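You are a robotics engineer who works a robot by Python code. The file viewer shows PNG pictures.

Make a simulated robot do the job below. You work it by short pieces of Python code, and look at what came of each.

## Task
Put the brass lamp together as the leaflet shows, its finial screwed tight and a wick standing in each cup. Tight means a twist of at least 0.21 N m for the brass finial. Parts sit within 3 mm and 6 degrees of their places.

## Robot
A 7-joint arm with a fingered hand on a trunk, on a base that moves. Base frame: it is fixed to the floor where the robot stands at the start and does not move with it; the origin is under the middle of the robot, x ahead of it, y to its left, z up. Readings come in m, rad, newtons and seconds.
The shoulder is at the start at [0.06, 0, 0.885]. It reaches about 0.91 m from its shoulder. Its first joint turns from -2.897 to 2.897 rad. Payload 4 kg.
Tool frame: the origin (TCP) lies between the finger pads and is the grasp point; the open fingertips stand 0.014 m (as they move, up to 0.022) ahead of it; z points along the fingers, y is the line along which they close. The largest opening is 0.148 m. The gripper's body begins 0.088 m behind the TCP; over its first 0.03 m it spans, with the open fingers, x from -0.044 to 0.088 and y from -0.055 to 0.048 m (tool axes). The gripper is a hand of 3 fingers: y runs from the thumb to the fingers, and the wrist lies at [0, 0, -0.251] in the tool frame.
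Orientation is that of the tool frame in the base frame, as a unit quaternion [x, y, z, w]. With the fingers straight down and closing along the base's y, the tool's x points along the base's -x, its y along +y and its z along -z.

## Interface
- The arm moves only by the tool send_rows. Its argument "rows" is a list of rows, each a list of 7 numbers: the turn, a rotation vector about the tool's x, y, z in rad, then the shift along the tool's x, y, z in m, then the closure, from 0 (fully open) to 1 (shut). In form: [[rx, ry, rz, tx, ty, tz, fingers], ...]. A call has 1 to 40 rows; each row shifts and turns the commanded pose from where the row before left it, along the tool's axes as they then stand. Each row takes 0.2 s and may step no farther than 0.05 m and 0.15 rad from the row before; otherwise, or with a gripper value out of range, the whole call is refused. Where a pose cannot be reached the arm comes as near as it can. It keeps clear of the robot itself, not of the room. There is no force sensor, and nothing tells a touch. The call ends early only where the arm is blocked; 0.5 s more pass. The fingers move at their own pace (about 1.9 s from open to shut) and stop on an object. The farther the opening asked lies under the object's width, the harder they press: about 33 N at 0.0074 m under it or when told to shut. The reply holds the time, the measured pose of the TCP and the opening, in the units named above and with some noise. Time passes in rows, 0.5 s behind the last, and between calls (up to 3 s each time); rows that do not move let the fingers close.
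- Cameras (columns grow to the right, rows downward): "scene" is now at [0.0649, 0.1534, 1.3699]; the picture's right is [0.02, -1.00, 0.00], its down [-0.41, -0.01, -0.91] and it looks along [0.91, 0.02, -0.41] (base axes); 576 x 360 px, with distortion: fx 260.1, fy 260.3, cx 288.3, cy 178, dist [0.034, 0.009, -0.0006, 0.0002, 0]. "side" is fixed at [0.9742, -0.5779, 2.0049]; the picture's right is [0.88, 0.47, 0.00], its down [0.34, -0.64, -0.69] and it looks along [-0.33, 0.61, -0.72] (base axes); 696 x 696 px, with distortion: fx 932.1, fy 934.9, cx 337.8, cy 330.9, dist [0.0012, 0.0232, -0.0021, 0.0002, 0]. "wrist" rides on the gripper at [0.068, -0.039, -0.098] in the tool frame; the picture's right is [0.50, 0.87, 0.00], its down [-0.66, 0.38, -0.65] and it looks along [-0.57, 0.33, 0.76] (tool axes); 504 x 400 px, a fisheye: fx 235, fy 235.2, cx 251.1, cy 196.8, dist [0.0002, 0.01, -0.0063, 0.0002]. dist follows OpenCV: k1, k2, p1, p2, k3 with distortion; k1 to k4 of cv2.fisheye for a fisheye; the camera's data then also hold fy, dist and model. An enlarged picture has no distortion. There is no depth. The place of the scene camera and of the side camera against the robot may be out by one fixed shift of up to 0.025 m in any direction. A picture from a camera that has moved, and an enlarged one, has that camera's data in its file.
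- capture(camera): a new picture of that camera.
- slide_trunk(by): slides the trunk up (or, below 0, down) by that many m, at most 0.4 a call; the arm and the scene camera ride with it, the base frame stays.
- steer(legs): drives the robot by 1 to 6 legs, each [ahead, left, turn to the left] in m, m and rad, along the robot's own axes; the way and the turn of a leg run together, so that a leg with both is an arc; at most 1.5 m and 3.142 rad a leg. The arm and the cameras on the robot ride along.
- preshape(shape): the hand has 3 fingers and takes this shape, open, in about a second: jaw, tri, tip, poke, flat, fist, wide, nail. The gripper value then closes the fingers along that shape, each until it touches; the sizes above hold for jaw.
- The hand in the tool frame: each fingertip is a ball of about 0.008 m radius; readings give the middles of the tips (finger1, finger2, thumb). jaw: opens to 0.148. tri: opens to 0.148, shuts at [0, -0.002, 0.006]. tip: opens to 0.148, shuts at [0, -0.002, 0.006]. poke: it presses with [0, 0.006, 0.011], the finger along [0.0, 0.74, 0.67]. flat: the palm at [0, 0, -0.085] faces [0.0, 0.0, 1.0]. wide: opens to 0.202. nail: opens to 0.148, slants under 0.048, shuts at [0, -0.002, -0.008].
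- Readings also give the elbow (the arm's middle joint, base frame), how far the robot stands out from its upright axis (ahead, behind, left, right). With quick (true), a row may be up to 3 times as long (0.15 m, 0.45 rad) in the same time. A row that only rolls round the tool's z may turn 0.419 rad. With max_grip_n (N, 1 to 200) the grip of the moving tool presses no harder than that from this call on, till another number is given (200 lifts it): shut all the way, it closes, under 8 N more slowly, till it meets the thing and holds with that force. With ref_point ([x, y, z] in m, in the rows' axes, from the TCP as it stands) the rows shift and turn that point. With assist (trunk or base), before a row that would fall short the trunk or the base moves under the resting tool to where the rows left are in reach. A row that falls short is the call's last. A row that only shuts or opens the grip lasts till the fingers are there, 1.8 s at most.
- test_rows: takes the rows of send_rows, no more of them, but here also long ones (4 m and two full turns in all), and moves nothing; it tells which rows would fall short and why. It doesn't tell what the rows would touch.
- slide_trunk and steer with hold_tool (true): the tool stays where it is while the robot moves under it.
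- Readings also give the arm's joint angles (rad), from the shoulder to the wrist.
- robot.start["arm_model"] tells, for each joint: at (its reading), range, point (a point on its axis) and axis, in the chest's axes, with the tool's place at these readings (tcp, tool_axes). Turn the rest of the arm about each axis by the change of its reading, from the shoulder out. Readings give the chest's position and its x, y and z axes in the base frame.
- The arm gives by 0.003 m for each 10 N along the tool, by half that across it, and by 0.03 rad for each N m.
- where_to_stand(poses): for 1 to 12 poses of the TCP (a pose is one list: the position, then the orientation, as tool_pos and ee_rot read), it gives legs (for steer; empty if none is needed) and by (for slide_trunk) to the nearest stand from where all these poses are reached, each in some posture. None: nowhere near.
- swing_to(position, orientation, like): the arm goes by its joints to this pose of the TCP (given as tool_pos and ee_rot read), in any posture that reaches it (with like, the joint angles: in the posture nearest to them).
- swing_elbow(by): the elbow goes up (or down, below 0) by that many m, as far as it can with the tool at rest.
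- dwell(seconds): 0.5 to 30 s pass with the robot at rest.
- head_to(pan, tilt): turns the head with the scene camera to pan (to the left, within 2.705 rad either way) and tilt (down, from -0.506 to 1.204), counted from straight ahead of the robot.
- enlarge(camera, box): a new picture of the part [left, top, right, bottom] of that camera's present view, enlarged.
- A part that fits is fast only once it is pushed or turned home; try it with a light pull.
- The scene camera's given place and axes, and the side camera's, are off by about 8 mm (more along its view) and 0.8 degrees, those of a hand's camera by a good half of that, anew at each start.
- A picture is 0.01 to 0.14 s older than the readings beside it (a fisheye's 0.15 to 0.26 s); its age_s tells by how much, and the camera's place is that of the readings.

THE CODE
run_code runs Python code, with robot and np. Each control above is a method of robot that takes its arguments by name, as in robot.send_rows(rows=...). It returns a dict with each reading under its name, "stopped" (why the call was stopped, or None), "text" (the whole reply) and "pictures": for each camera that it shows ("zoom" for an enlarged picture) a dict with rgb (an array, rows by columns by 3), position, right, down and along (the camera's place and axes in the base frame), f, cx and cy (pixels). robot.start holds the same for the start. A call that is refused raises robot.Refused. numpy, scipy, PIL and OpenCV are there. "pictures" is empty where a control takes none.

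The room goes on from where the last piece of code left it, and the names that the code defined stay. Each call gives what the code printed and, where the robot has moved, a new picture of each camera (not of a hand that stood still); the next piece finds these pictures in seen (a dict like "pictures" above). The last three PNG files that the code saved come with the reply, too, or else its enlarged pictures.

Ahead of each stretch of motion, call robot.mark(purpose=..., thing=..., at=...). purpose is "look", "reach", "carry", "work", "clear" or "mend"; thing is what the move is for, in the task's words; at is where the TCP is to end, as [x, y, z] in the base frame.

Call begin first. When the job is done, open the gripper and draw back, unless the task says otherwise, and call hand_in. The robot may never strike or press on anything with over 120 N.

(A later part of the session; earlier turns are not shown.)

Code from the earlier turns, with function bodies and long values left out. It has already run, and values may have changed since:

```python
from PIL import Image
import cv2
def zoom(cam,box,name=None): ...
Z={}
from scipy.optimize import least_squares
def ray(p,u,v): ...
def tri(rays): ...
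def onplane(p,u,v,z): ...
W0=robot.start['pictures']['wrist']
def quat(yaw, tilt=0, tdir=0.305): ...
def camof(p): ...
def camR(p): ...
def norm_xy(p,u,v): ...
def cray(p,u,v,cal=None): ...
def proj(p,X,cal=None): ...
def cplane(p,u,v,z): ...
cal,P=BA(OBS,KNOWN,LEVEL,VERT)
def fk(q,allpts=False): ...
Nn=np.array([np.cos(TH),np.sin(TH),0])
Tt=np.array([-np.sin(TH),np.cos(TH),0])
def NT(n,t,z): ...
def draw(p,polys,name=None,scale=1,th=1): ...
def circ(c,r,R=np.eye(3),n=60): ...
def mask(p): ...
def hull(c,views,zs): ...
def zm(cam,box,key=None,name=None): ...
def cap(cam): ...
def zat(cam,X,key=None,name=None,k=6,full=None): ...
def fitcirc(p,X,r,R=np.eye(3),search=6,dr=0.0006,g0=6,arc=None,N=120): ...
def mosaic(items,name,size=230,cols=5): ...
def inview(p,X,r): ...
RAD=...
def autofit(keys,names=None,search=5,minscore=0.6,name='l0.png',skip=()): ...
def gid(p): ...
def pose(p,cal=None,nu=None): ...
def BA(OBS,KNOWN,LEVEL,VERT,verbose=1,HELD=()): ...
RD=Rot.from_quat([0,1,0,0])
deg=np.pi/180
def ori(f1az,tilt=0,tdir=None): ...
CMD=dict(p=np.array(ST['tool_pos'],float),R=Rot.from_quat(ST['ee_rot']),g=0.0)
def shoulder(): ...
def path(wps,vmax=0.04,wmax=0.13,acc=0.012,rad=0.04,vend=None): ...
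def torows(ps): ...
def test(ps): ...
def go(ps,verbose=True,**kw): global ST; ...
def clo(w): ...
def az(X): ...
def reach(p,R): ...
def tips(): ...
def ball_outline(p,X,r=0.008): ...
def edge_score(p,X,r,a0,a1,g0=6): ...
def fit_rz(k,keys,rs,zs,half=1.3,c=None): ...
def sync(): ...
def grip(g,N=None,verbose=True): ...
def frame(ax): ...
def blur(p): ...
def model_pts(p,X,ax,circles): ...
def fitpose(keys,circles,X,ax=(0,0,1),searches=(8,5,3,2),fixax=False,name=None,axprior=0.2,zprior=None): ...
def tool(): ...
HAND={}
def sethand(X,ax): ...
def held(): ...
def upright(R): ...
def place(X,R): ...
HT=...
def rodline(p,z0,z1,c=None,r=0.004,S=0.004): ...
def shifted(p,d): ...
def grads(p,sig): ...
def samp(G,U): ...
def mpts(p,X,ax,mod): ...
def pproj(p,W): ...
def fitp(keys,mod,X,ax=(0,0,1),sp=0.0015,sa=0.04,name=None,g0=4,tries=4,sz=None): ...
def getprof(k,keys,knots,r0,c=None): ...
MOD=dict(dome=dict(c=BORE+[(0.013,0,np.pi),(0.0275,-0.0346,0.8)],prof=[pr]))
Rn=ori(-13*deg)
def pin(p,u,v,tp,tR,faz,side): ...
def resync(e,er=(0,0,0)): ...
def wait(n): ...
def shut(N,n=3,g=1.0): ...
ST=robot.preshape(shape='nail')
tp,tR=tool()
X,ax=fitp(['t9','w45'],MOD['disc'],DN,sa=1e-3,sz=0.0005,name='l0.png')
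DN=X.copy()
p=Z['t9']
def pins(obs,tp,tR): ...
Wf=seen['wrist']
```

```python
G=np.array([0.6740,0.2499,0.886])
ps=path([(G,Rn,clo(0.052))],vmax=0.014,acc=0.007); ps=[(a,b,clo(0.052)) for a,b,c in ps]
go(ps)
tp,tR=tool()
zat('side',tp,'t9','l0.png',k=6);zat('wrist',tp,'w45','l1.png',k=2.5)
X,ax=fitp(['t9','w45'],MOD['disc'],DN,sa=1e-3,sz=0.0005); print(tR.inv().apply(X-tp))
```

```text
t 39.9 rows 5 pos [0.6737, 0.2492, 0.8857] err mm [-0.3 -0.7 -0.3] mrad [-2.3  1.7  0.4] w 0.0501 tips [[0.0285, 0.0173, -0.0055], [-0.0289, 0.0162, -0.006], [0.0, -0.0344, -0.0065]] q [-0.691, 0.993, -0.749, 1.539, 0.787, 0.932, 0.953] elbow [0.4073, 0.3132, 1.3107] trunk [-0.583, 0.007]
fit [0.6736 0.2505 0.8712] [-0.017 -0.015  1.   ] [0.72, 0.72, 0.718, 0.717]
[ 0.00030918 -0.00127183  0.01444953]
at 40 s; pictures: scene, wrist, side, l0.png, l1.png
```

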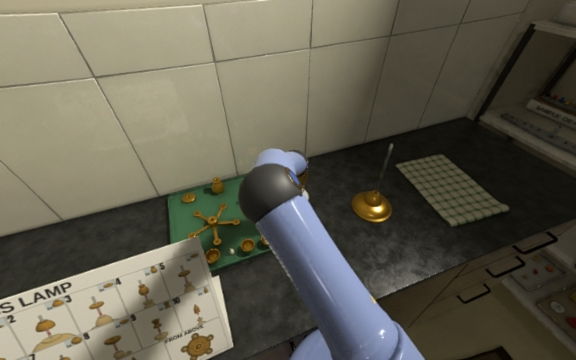

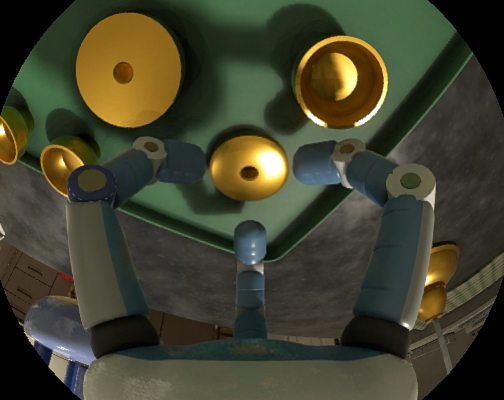

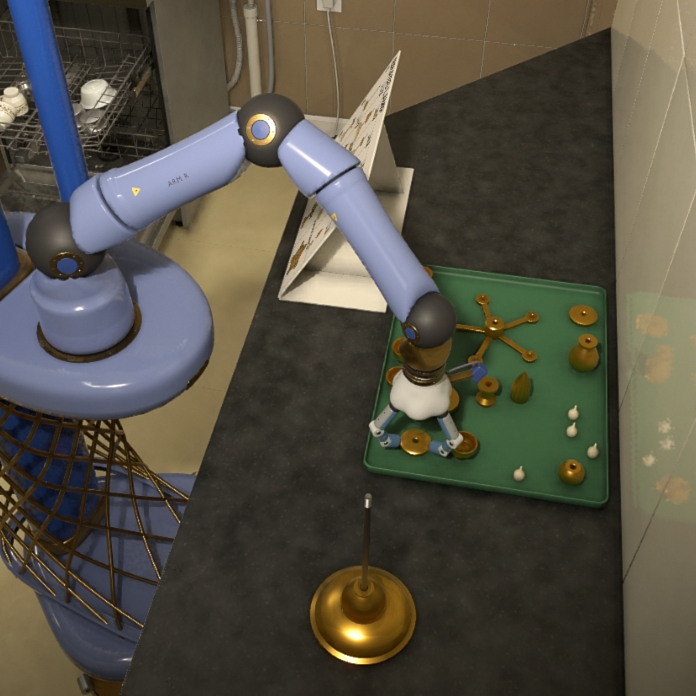

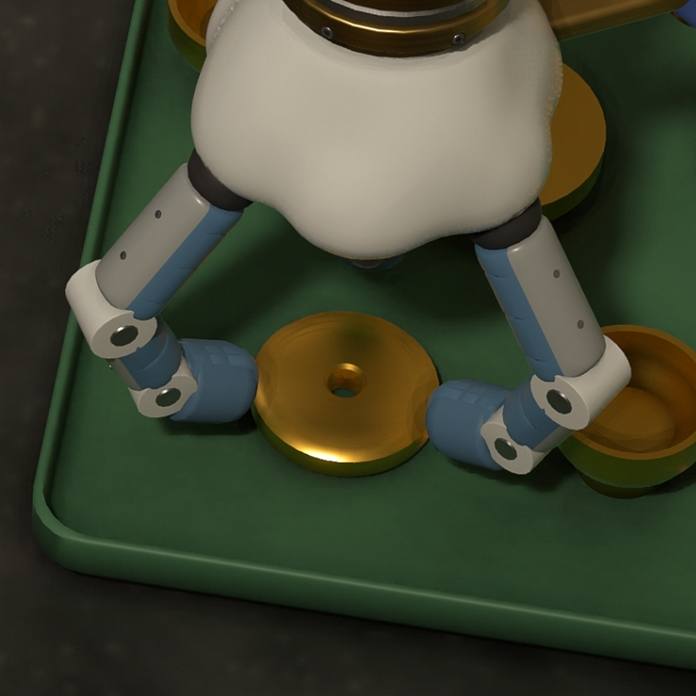

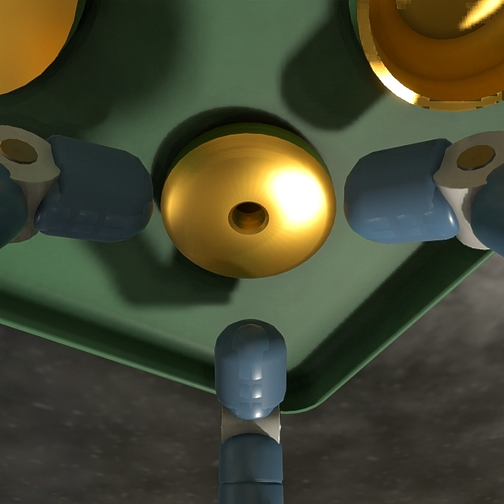

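```python
G=np.array([0.6737,0.2509,0.8655])
go(path([(G+[0,0,0.012],Rn,clo(0.052)),(G,Rn,clo(0.052))],vmax=0.007,acc=0.004,rad=0.003))
shut(7,n=4)
tp,tR=tool()
zat('side',tp,'t9','l0.png',k=6);zat('wrist',tp,'w45','l1.png',k=2.5)
X,ax=fitp(['t9','w45'],MOD['disc'],DN); print(tR.inv().apply(X-tp))
```

```text
t 41.2 rows 4 pos [0.6729, 0.2514, 0.8659] err mm [-0.8  0.5  0.4] mrad [-2.3  1.7  0.4] w 0.0501 tips [[0.0285, 0.0173, -0.0055], [-0.0289, 0.0162, -0.006], [0.0, -0.0344, -0.0065]] q [-0.681, 1.023, -0.724, 1.539, 0.806, 0.897, 0.944] elbow [0.4115, 0.3132, 1.2965] trunk [-0.583, 0.007]
t 42.3 rows 4 pos [0.6737, 0.2511, 0.864] err mm [ 0.   0.2 -1.5] mrad [-2.3  1.7  0.4] w 0.0419 tips [[0.0249, 0.013, -0.0092], [-0.0242, 0.0142, -0.0087], [-0.0001, -0.0299, -0.0083]] q [-0.679, 1.026, -0.723, 1.538, 0.808, 0.895, 0.944] elbow [0.4092, 0.317, 1.2967] trunk [-0.583, 0.007]
fit [0.6734 0.252  0.8727] [-0.006 -0.001  1.   ] [0.651, 0.651, 0.651, 0.651]
[-3.21932481e-05 -9.29642543e-04 -8.65234697e-03]
at 42 s; pictures: scene, wrist, side, l0.png, l1.png
```

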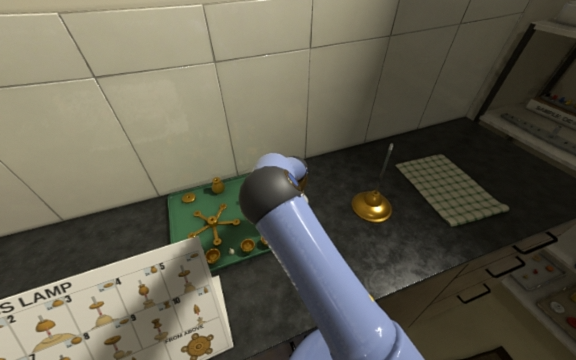

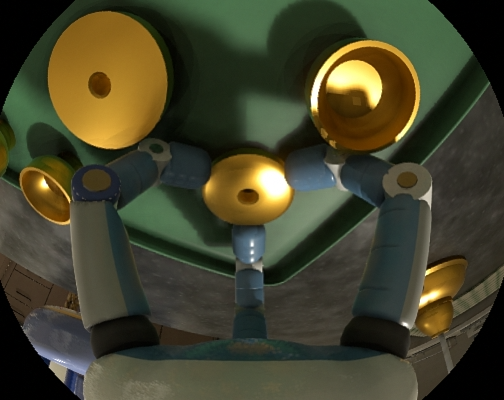

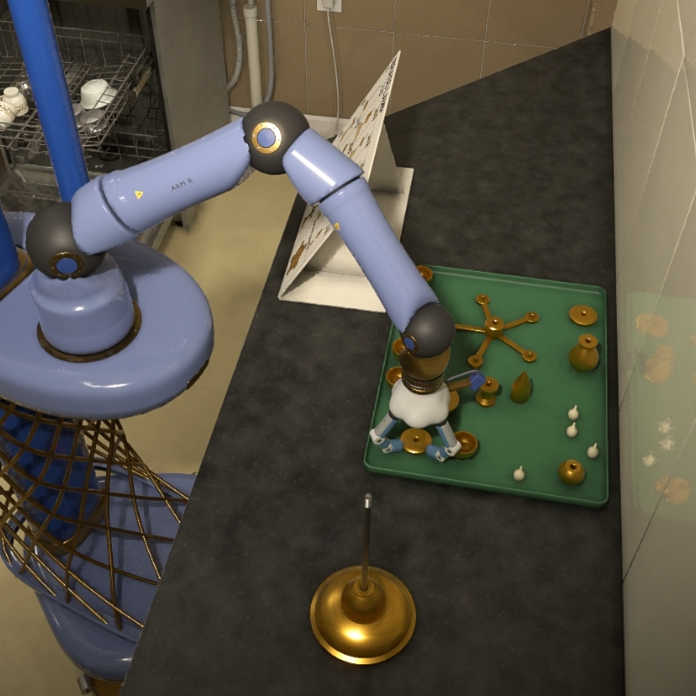

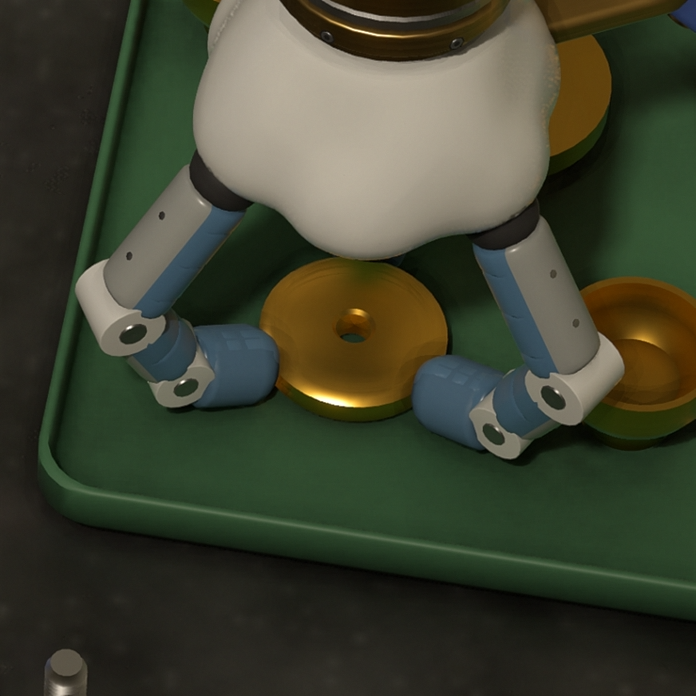

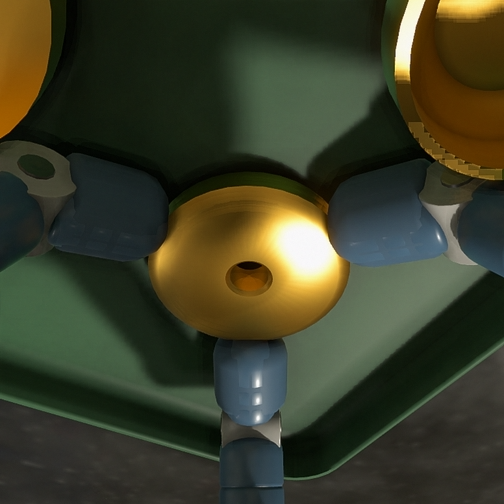

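```python
go(path([(CMD['p']+[0,0,-0.004],Rn,1.0)],vmax=0.003,acc=0.003)+[(CMD['p']+[0,0,-0.004],Rn,1.0)])
zat('wrist',tp,'w45','l2.png',k=2.5)
robot.mark(purpose="carry", thing="first disc (step 3)", at=[0.728,-0.036,1.07])
go(path([(CMD['p']+[0,0,0.016],Rn,1.0)],vmax=0.006,acc=0.004))
tp,tR=tool()
zat('side',tp,'t9','l0.png',k=6);zat('wrist',tp,'w45','l1.png',k=2.5)
X,ax=fitp(['t9','w45'],MOD['disc'],tp+[0,0,0.008],sp=0.003); print(tR.inv().apply(X-tp))
```

```text
t 43.0 rows 3 pos [0.6733, 0.252, 0.8641] err mm [-0.4  1.1  2.6] mrad [ 0.3 -2.   2.4] w 0.0427 tips [[0.0249, 0.013, -0.0092], [-0.0242, 0.0142, -0.0087], [-0.0001, -0.0299, -0.0083]] q [-0.675, 1.031, -0.719, 1.534, 0.81, 0.892, 0.942] elbow [0.4133, 0.3142, 1.2953] trunk [-0.583, 0.007]
t 44.3 rows 4 pos [0.673, 0.2519, 0.8766] err mm [-0.7  1.  -0.9] mrad [-2.3  1.7  4.3] w 0.0419 tips [[0.0249, 0.013, -0.0092], [-0.0242, 0.0142, -0.0087], [-0.0001, -0.0299, -0.0083]] q [-0.686, 1.004, -0.731, 1.545, 0.791, 0.911, 0.951] elbow [0.4093, 0.3111, 1.3036] trunk [-0.583, 0.007]
fit [0.6727 0.2521 0.8833] [ 0.026 -0.023  0.999] [0.66, 0.66, 0.66, 0.66]
[-0.00025584 -0.00030153 -0.00671352]
at 44 s; pictures: scene, wrist, side, l2.png, l0.png, l1.png
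```

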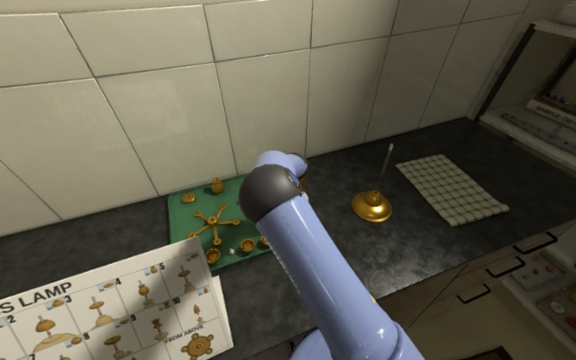

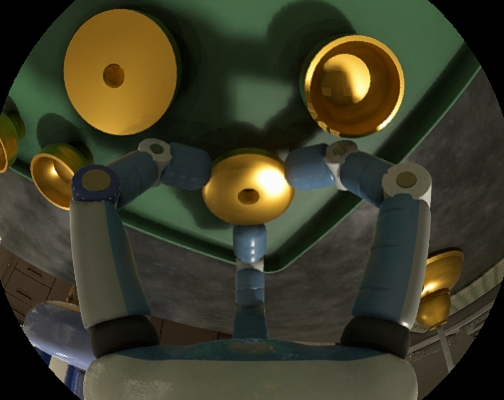

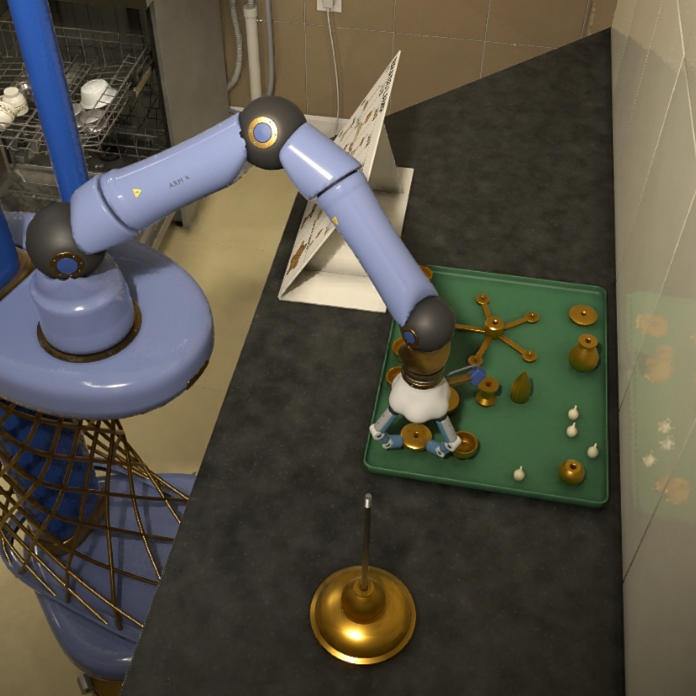

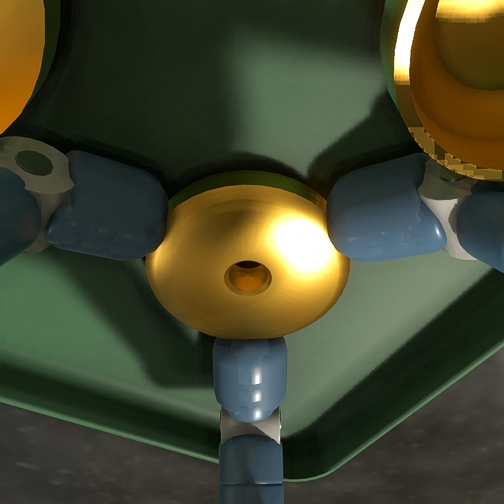

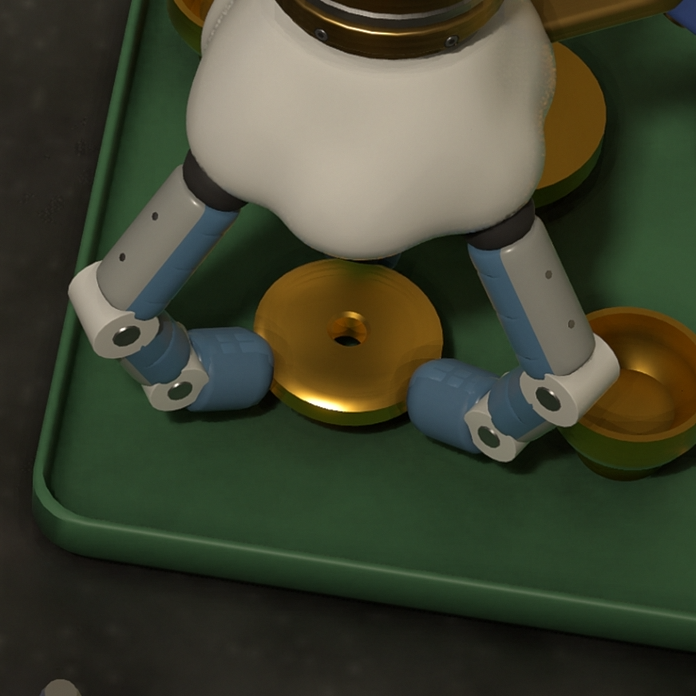

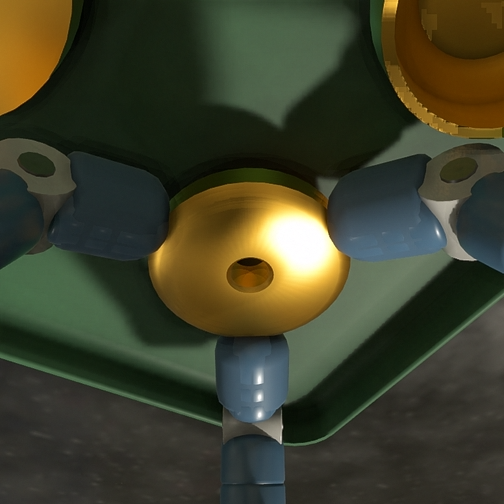

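```python
sethand(X,ax); HAND['a']=np.array([0,0,-1.])
def views(X,kw=2.4):
    return zat('side',X,'vs',k=6),zat('wrist',X,'vw',k=kw)
def align(kind,H,zlo,name='l0.png',sa=0.04,sp=0.0015,kw=2.2,zs=None):
    Xh,axh=held(); s,w=views(Xh-axh*H*0.5,kw)
    zb=Xh[2]-H; top=min(zb-0.048,P['rodtop'][2]-0.022)
    b,l=rodline(w,zlo,top); off=b[2]+(b[2]-b[1])*min((zb-top)/(top-zlo),0.5)*0.5
    b2,l2=rodline(s,top-0.035,top+0.005,S=0.002)
    print('rod in wrist',np.round(np.array(b)*[1,1e3,1e3],2),'in side',np.round(np.array(b2)*[1,1e3,1e3],2))
    X,ax=fitp([s,shifted(w,-l*off)],MOD[kind],Xh,axh,name=name,sa=sa,sp=sp)
    d=P['rodtop']-(X-ax*H); print('rod top - bore mouth, mm',(d*1e3).round(1),' pred',Xh.round(4)); return X,ax,d
p1,R1=place(P['rodtop']+[0,0,HT['disc']+0.010],ori(-5*deg))
p0=CMD['p'].copy()
ps=path([(p0+[0,0,0.09],Rn,1.0,0.02),(np.array([0.705,0.09,p1[2]]),R1,1.0),(p1,R1,1.0)],vmax=0.032,acc=0.006,rad=0.06)
go(ps)
X,ax,d=align('disc',HT['disc'],0.95)
```

```text
in hand [-0.0003 -0.0003 -0.0067] [ 0.016  0.031 -0.999]
t 48.8 rows 21 pos [0.7281, -0.0357, 1.1532] err mm [-0.2  0.2 -0.6] mrad [-2.  -0.4 -0.7] w 0.0001 tips [[0.0064, 0.0029, -0.0072], [-0.0068, 0.0012, -0.0066], [0.0, -0.0075, -0.0087]] q [0.047, 0.923, -0.815, 0.668, 0.623, 1.705, 0.618] elbow [0.4432, 0.1037, 1.3319] trunk [-0.583, 0.007]
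rod in wrist [0.81 2.8  2.7 ] in side [ 0.51 -0.1  -0.2 ]
fit [ 0.7259 -0.0338  1.1648] [-0.028  0.33   0.944] [0.39, 0.376, 0.376, 0.375]
rod top - bore mouth, mm [  1.8   1.4 -14.9]  pred [ 0.7277 -0.0355  1.1599]
at 49 s; pictures: scene, wrist, side, l0.png
```

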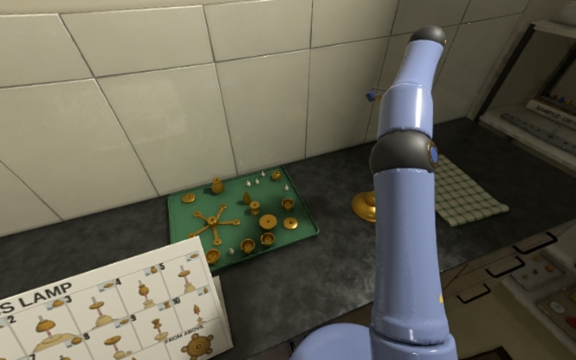

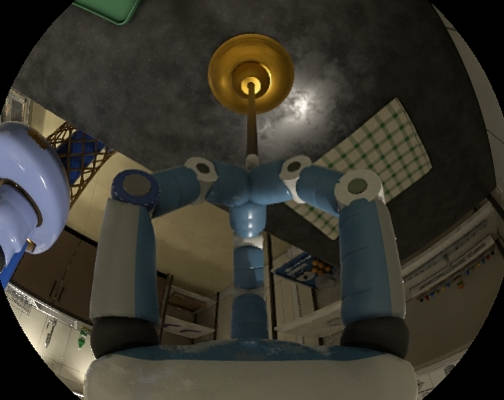

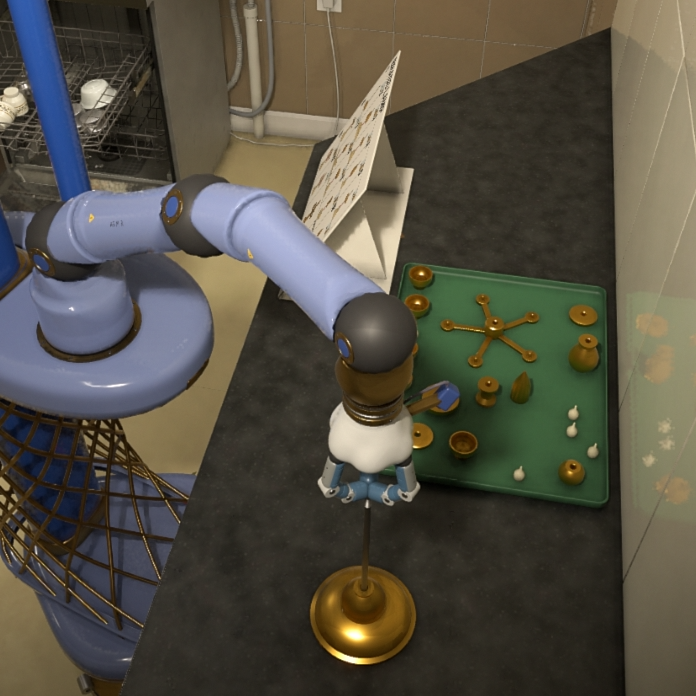

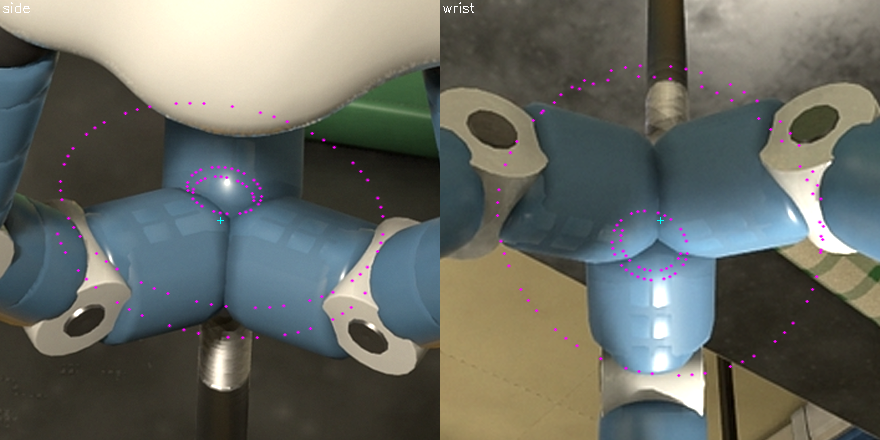

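```python
tpH=np.array([0.673,0.2519,0.8766]); TH_=np.array([[0.0249,0.0143,-0.0087],[-0.0249,0.0143,-0.0087],[0,-0.0287,-0.0087]])
W=tpH+Rn.apply(TH_)
def crop_overlay(p,polys,c,h,name=None,size=900,gain=1.5):
    k=size/(2*h); M=np.array([[k,0,size/2-k*c[0]],[0,k,size/2-k*c[1]]]); im=cv2.warpAffine(p['rgb'],M,(size,size),flags=cv2.INTER_CUBIC); im=np.clip(im*float(gain),0,255).astype(np.uint8)
    for X,col in polys:
        uv=proj(p,np.atleast_2d(X))*k+M[:,2]
        if len(uv)==1: cv2.drawMarker(im,tuple(int(round(a)) for a in uv[0]),col,cv2.MARKER_CROSS,11,1)
        else: cv2.polylines(im,[np.round(np.clip(uv,-1e4,1e4)*16).astype(np.int32)],False,col,1,cv2.LINE_AA,4)
    if name: Image.fromarray(im).save(name)
    return im
Xd=np.array([0.6727,0.2521,0.8833])
for key,n,h in [('t9','l0.png',220),('w45','l1.png',230)]:
    p=Z[key]; crop_overlay(p,[(ball_outline(p,x),(255,0,255)) for x in W]+[(x,(255,0,255)) for x in W]+[(circ(Xd-[0,0,0.0024],0.024),(0,255,255)),(circ(Xd-[0,0,0.0078],0.024),(0,255,255))],proj(p,Xd),h,n)
f=cap('scene'); zat('scene',P['discN'],'s31','l2.png',full=f);
```

```text
at 49 s; pictures: l0.png, l1.png, l2.png
```

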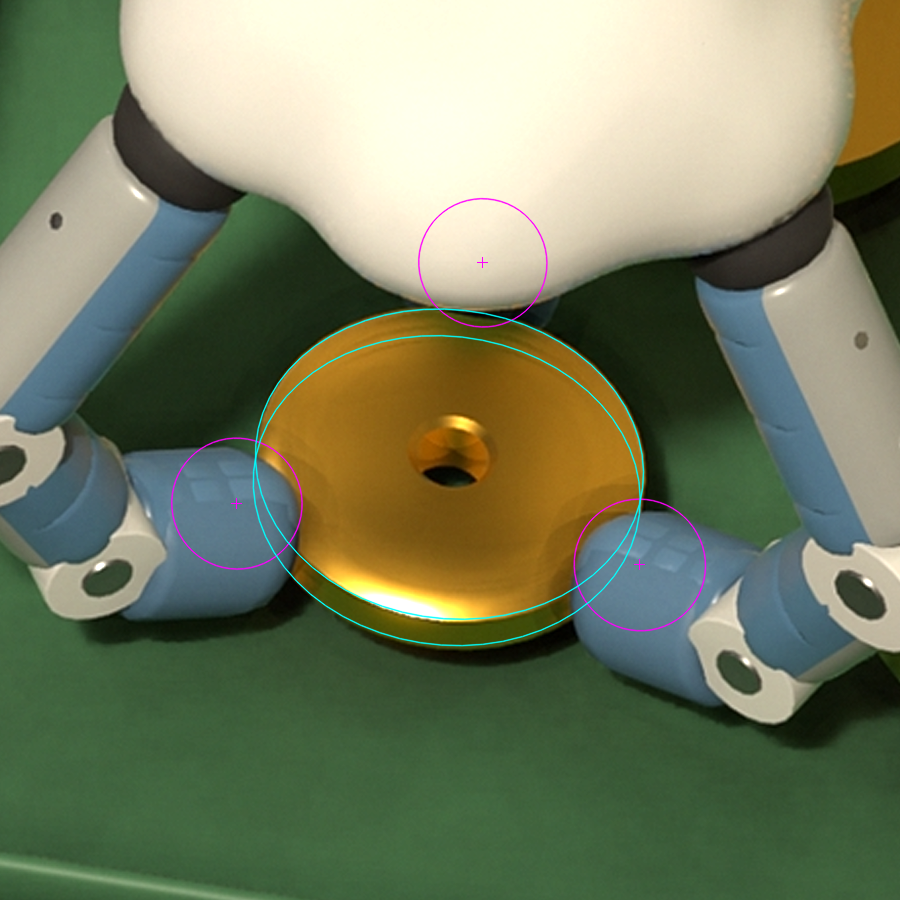

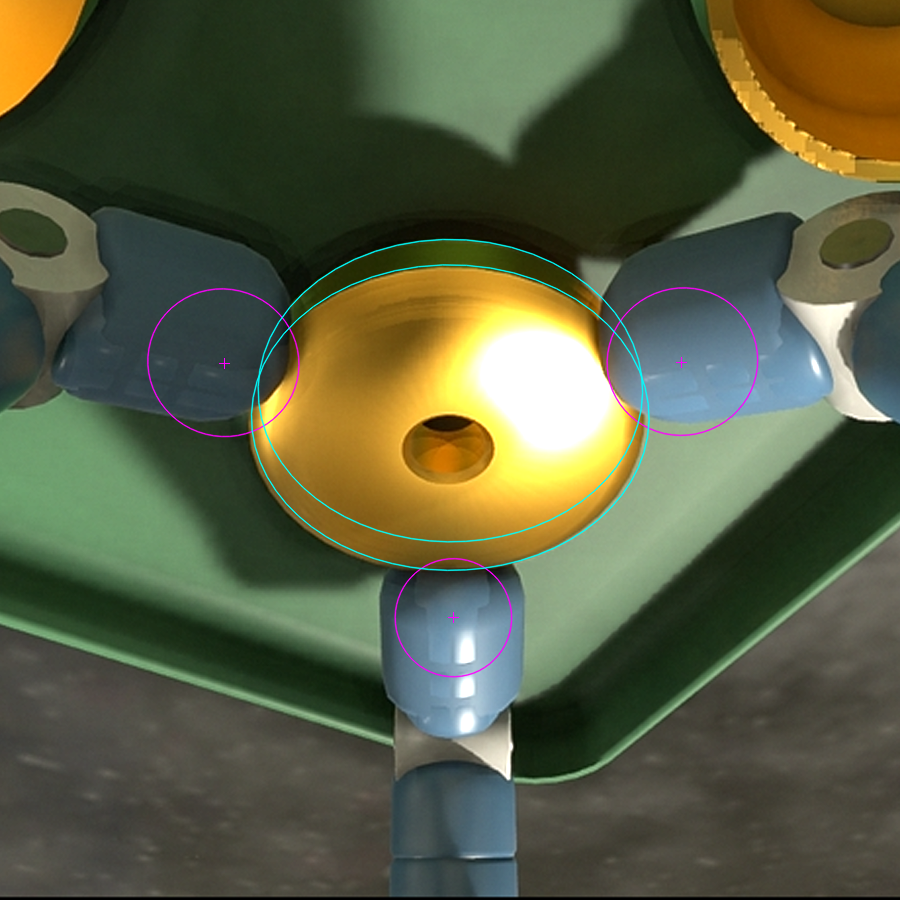

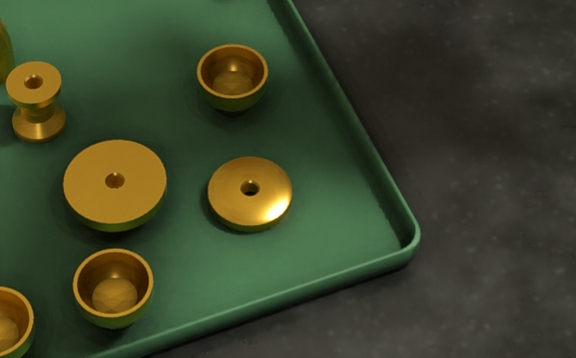

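```python
tp,tR=tool(); Wc=tp+tR.apply([0,0,-0.251]); print(Wc, shoulder())
q=np.array(ST['joint angles']); _,_,o=fk(q,True); ch=np.array(ST['chest position']); print('model wrist',o[5]+ch,'tcp',fk(q)[0]+ch,'elbow',o[3]+ch)
p=zat('side',Wc,'ws1',k=5); crop_overlay(p,[(ball_outline(p,Wc,0.040),(255,0,255)),(Wc,(255,0,255))],proj(p,Wc),300,'l0.png')
p=zat('side',shoulder(),'ws2',k=5); crop_overlay(p,[(ball_outline(p,shoulder(),0.055),(255,0,255)),(shoulder(),(255,0,255))],proj(p,shoulder()),300,'l1.png')
W=tips(); p=Z['vs'];a=crop_overlay(p,[(ball_outline(p,x),(255,0,255)) for x in W],proj(p,W.mean(0)),200,size=600)
p=Z['vw'];b=crop_overlay(p,[(ball_outline(p,x),(255,0,255)) for x in W],proj(p,W.mean(0)),150,size=600);Image.fromarray(np.hstack([a,b])).save('l2.png')
```

```text
[ 0.72799148 -0.03520967  1.4041995 ] [0.161    0.1425   1.148288]
model wrist [ 0.72831902 -0.03583281  1.40462197] tcp [ 0.72832365 -0.03659331  1.15392306] elbow [0.44297512 0.10267616 1.33168167]
at 49 s; pictures: l0.png, l1.png, l2.png
```

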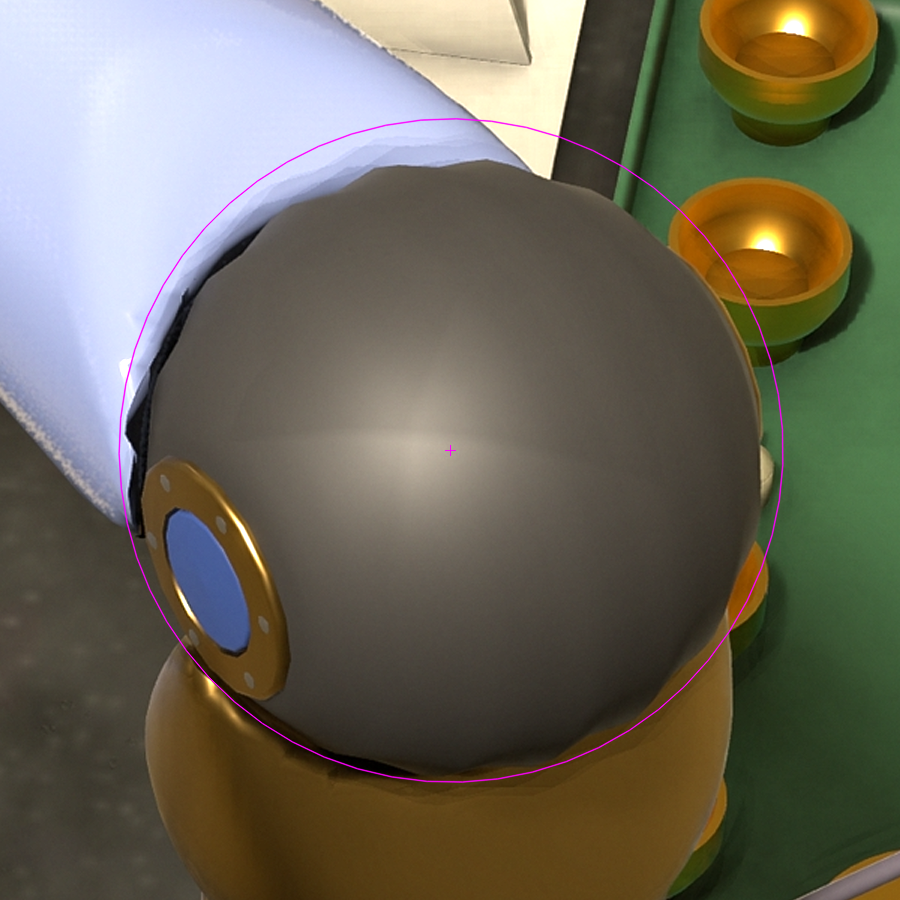

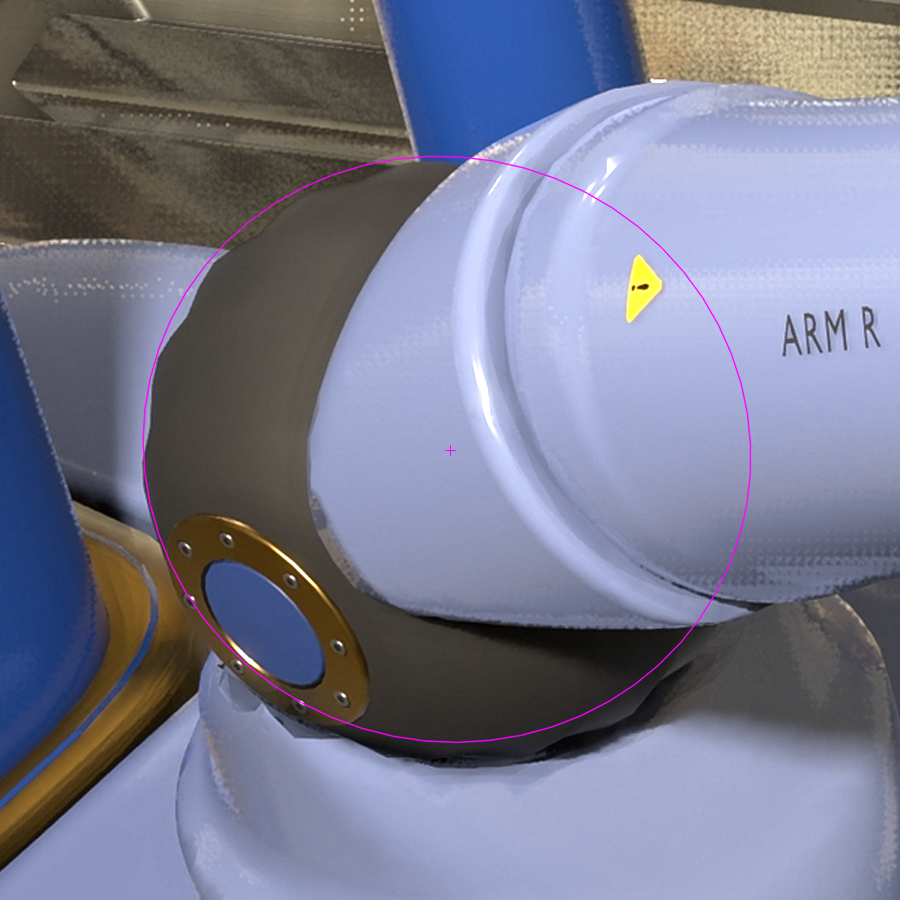

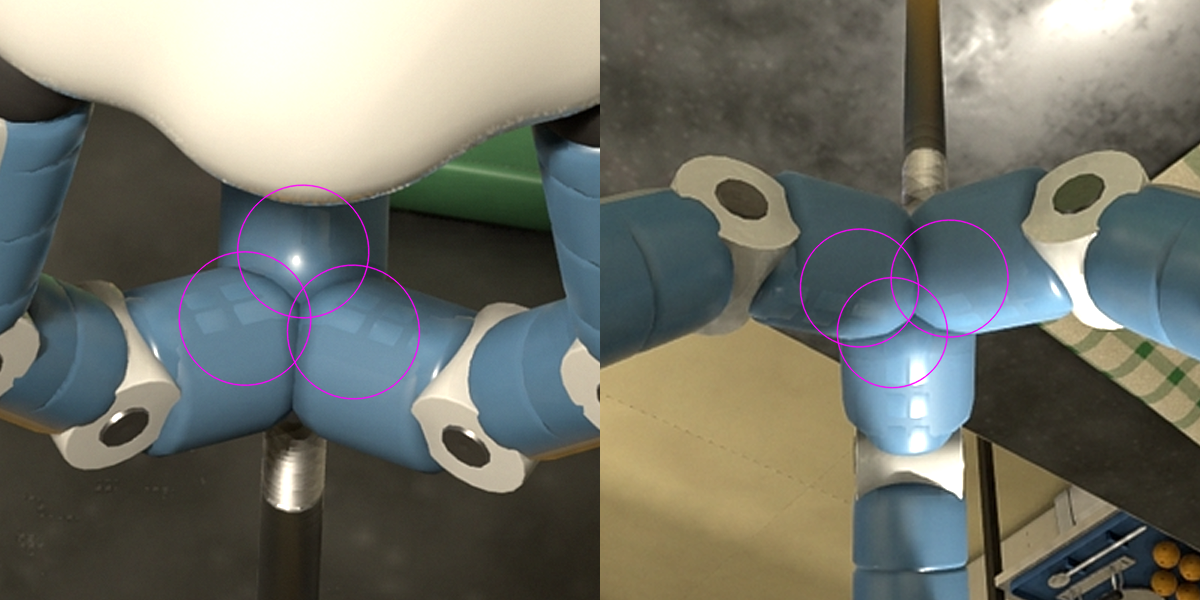

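```python
def sphere_px(p,X,r,search=25,arcs=None):
    o,_=pose(p); d=(X-o)/np.linalg.norm(X-o); u=np.cross(d,[0,0,1.]);u/=np.linalg.norm(u);v=np.cross(d,u)
    return fitcirc(p,X,r,np.c_[u,v,d],search=search,dr=0.002,arc=arcs)
c,rr,s,E=sphere_px(Z['ws1'],Wc,0.037); print(c-proj(Z['ws1'],Wc),rr,s); it=[(Z['ws1'],c,E,'wrist')]
WS=[(Wc.copy(),'ws1',*c,0.0008)]
zat('side',P['discN']+[0,0.02,0],'t10',k=6)
pdisc=cplane(Z['s31'],250,188,P['discN'][2])
Xd,_=fitp(['s31','t10'],MOD['disc'],pdisc,sa=1e-3,sz=0.0005,name='l1.png')
for k in ['cupE','dish','cupD','spool']:
    c,rr,s,E=fitcirc(Z['s31'],P[k],RAD[k],search=10,dr=0); print(k,((cplane(Z['s31'],*c,P[k][2])-P[k])*1e3).round(1),round(s,2))
mosaic(it,'l0.png',size=500,cols=1)
for k in ['cupE','dish','cupD']:
    d=P[k]-Xd; print(k,round(np.hypot(*d[:2])*1e3,1),round(np.arctan2(d[1],d[0])/deg,1))
print(Xd@Nn,Xd@Tt)
```

```text
[ 1.6 10.7] 0.03683333333333333 0.5160991848005033
fit [0.6715 0.2618 0.8727] [-0.007 -0.002  1.   ] [0.693, 0.693, 0.693, 0.692]
cupE [0.1 0.4 0. ] 0.88
dish [0.2 0.4 0. ] 0.9
cupD [0.2 0.5 0. ] 0.91
spool [0.  0.6 0. ] 0.86
cupE 72.2 3.7
dish 76.1 86.3
cupD 103.3 131.4
0.7186187644787836 0.05528991774514353
at 49 s; pictures: l1.png, l0.png
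```

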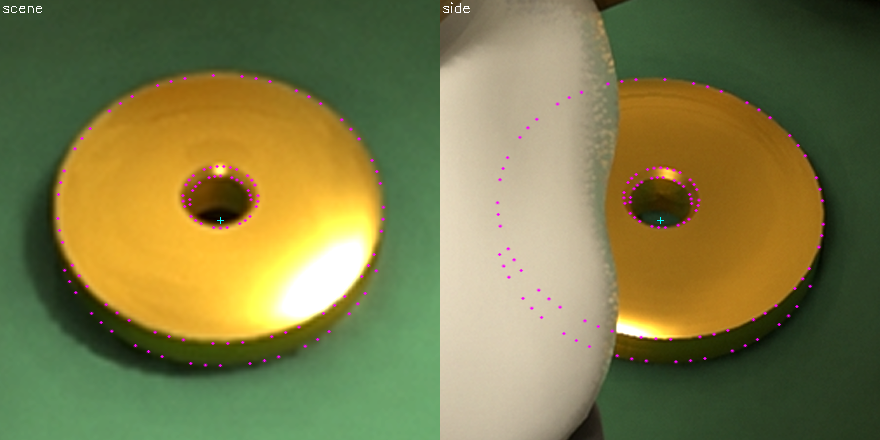

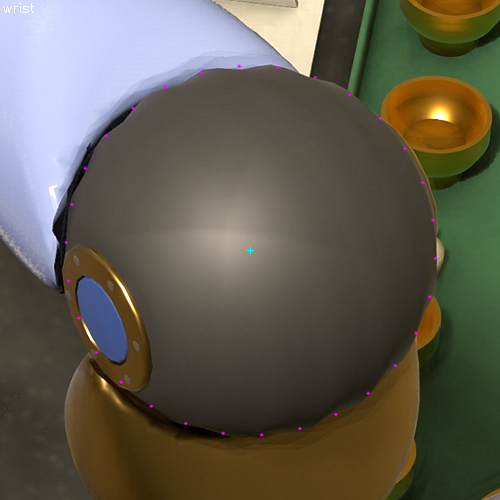

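```python
Rn=ori(42*deg); G=np.array([Xd[0],Xd[1]-0.0003,0.887])
robot.mark(purpose="mend", thing="first disc (step 3)", at=[float(G[0]),float(G[1]),0.864])
p0=CMD['p'].copy(); g=clo(0.053)
go(path([(np.array([0.70,0.08,1.15]),ori(10*deg),g),(G+[0,0,0.10],Rn,g),(G,Rn,g)],acc=0.009,rad=0.06),max_grip_n=200)
tp,tR=tool(); Wc=CMD['p']+CMD['R'].apply([0,0,-0.251]); Wm=tp+tR.apply([0,0,-0.251]); print(Wc,Wm)
p=zat('side',Wm,'ws3',k=6); c,rr,s,E=sphere_px(p,Wm,0.037); print(c-proj(p,Wm),rr,s); mosaic([(p,c,E,'wrist')],'l1.png',size=500,cols=1)
zat('side',tp,'t9','l0.png',k=6);zat('wrist',tp,'w45','l2.png',k=2.5)
X,ax=fitp(['t9','w45'],MOD['disc'],Xd,sa=1e-3,sz=0.0005); print(tR.inv().apply(X-tp))
```

```text
t 52.3 rows 16 pos [0.6715, 0.2628, 0.8862] err mm [-0.   1.3 -0.8] mrad [-2.4  3.2  0.4] w 0.0515 tips [[0.0292, 0.0167, -0.0045], [-0.029, 0.0171, -0.0055], [0.0004, -0.0339, -0.005]] q [-0.609, 0.925, -0.569, 1.538, 0.602, 0.86, 0.133] elbow [0.4066, 0.292, 1.3241] trunk [-0.583, 0.007]
[0.67150099 0.26153262 1.138     ] [0.67231205 0.26339022 1.13719799]
[-0.9  7.3] 0.03716666666666667 0.43442291723901033
fit [0.6711 0.2629 0.871 ] [ 0.01  -0.041  0.999] [0.596, 0.593, 0.592, 0.586]
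[-2.48098353e-05 -3.87213386e-04  1.52413487e-02]
at 52 s; pictures: scene, wrist, side, l1.png, l0.png, l2.png
```

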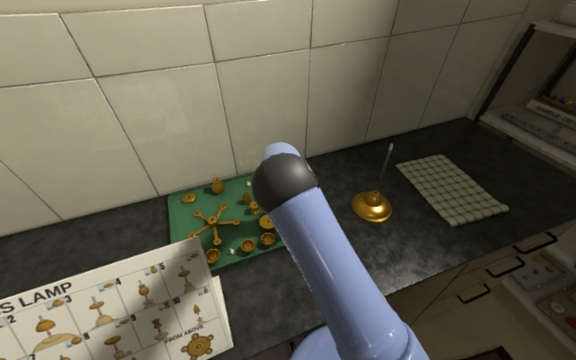

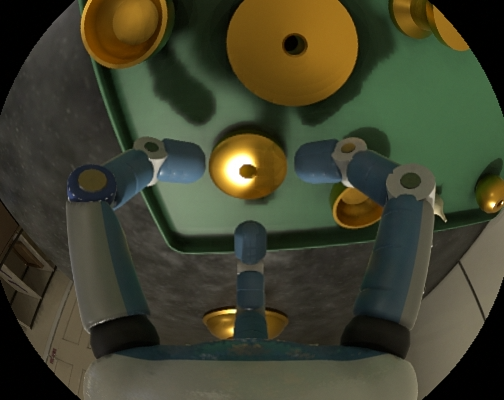

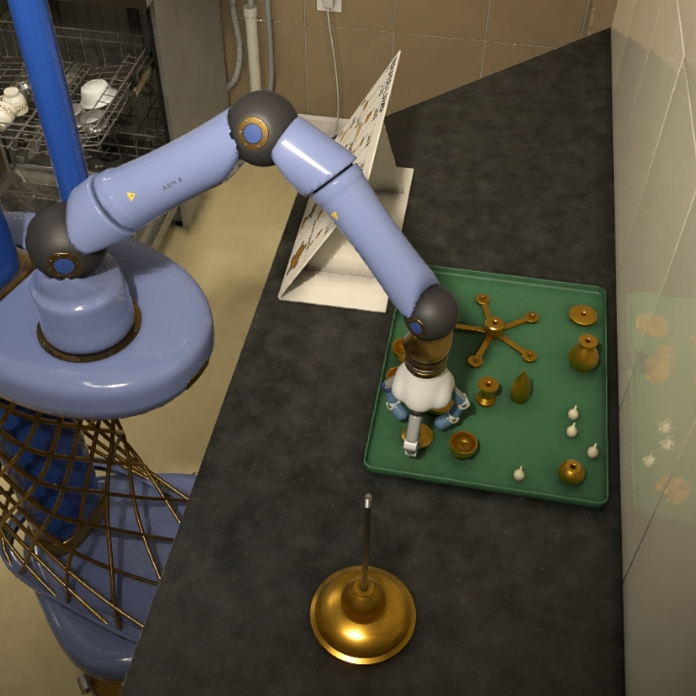

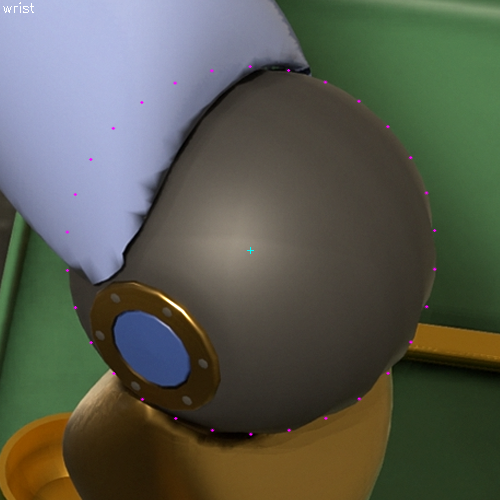

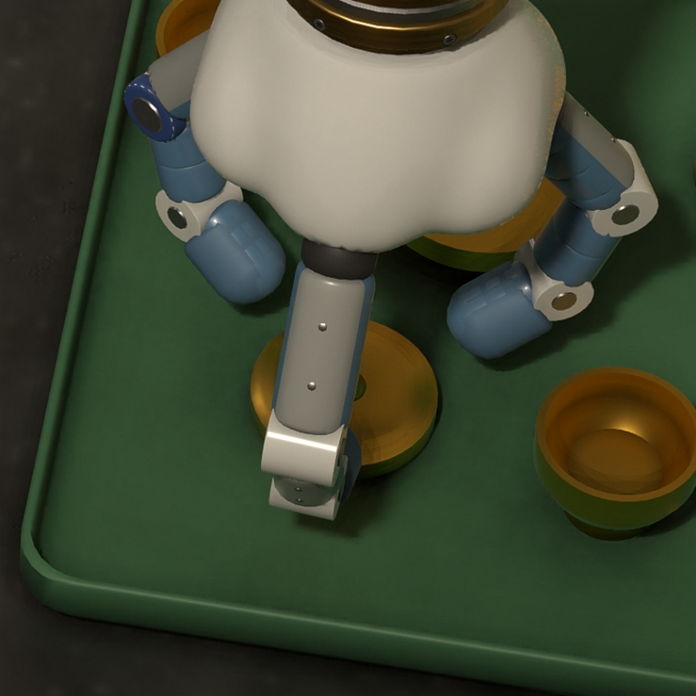

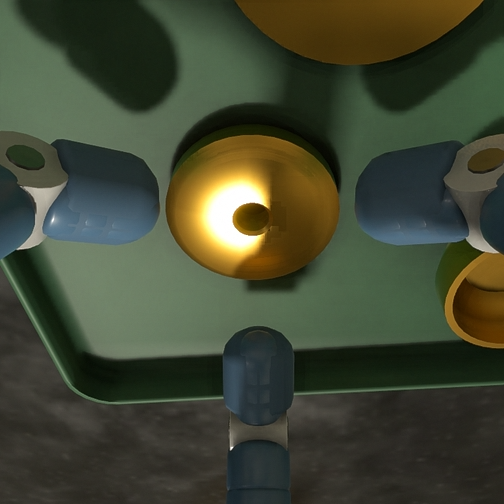

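```python
WS.append(((Wc+Wm)/2,'ws3',*c,0.0009))
G=np.array([0.6712,0.2617,0.8635])
go(path([(G,Rn,g)],vmax=0.008,acc=0.004))
go([(G-[0,0,0.002],Rn,1.0),(G-[0,0,0.004],Rn,1.0),(G-[0,0,0.004],Rn,1.0)],max_grip_n=6)
zat('wrist',tp,'w46','l0.png',k=3)
shut(22,n=2)
tp,tR=tool()
zat('side',tp,'t9','l2.png',k=6);zat('wrist',tp,'w45','l1.png',k=3)
X,ax=fitp(['t9','w45'],MOD['disc'],Xd); print(tR.inv().apply(X-tp))
```

```text
t 53.8 rows 5 pos [0.6709, 0.2622, 0.8659] err mm [-0.3  0.5  2.4] mrad [-0.4 -2.8  3.2] w 0.0517 tips [[0.029, 0.0169, -0.0053], [-0.0289, 0.0168, -0.0058], [-0.0009, -0.0346, -0.0065]] q [-0.593, 0.958, -0.545, 1.539, 0.618, 0.819, 0.119] elbow [0.4139, 0.2925, 1.3193] trunk [-0.583, 0.007]
t 54.9 rows 3 pos [0.6717, 0.2625, 0.8634] err mm [0.5 0.8 3.9] mrad [1.6 1.2 3.2] w 0.044 tips [[0.0249, 0.0151, -0.0086], [-0.0257, 0.0142, -0.0087], [0.0001, -0.0298, -0.0087]] q [-0.588, 0.967, -0.541, 1.532, 0.62, 0.822, 0.119] elbow [0.4156, 0.2919, 1.3125] trunk [-0.583, 0.007]
t 55.6 rows 2 pos [0.6702, 0.2626, 0.8616] err mm [-1.   0.9  2.1] mrad [-1.2  1.6  3.2] w 0.0432 tips [[0.0239, 0.014, -0.0106], [-0.0244, 0.0138, -0.0099], [0.0, -0.0288, -0.0084]] q [-0.588, 0.969, -0.541, 1.532, 0.62, 0.819, 0.119] elbow [0.4172, 0.2888, 1.313] trunk [-0.583, 0.007]
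fit [0.671  0.262  0.8722] [-0.011 -0.006  1.   ] [0.528, 0.528, 0.528, 0.527]
[-0.00034795  0.00088819 -0.0105963 ]
at 56 s; pictures: scene, wrist, side, l0.png, l2.png, l1.png
```

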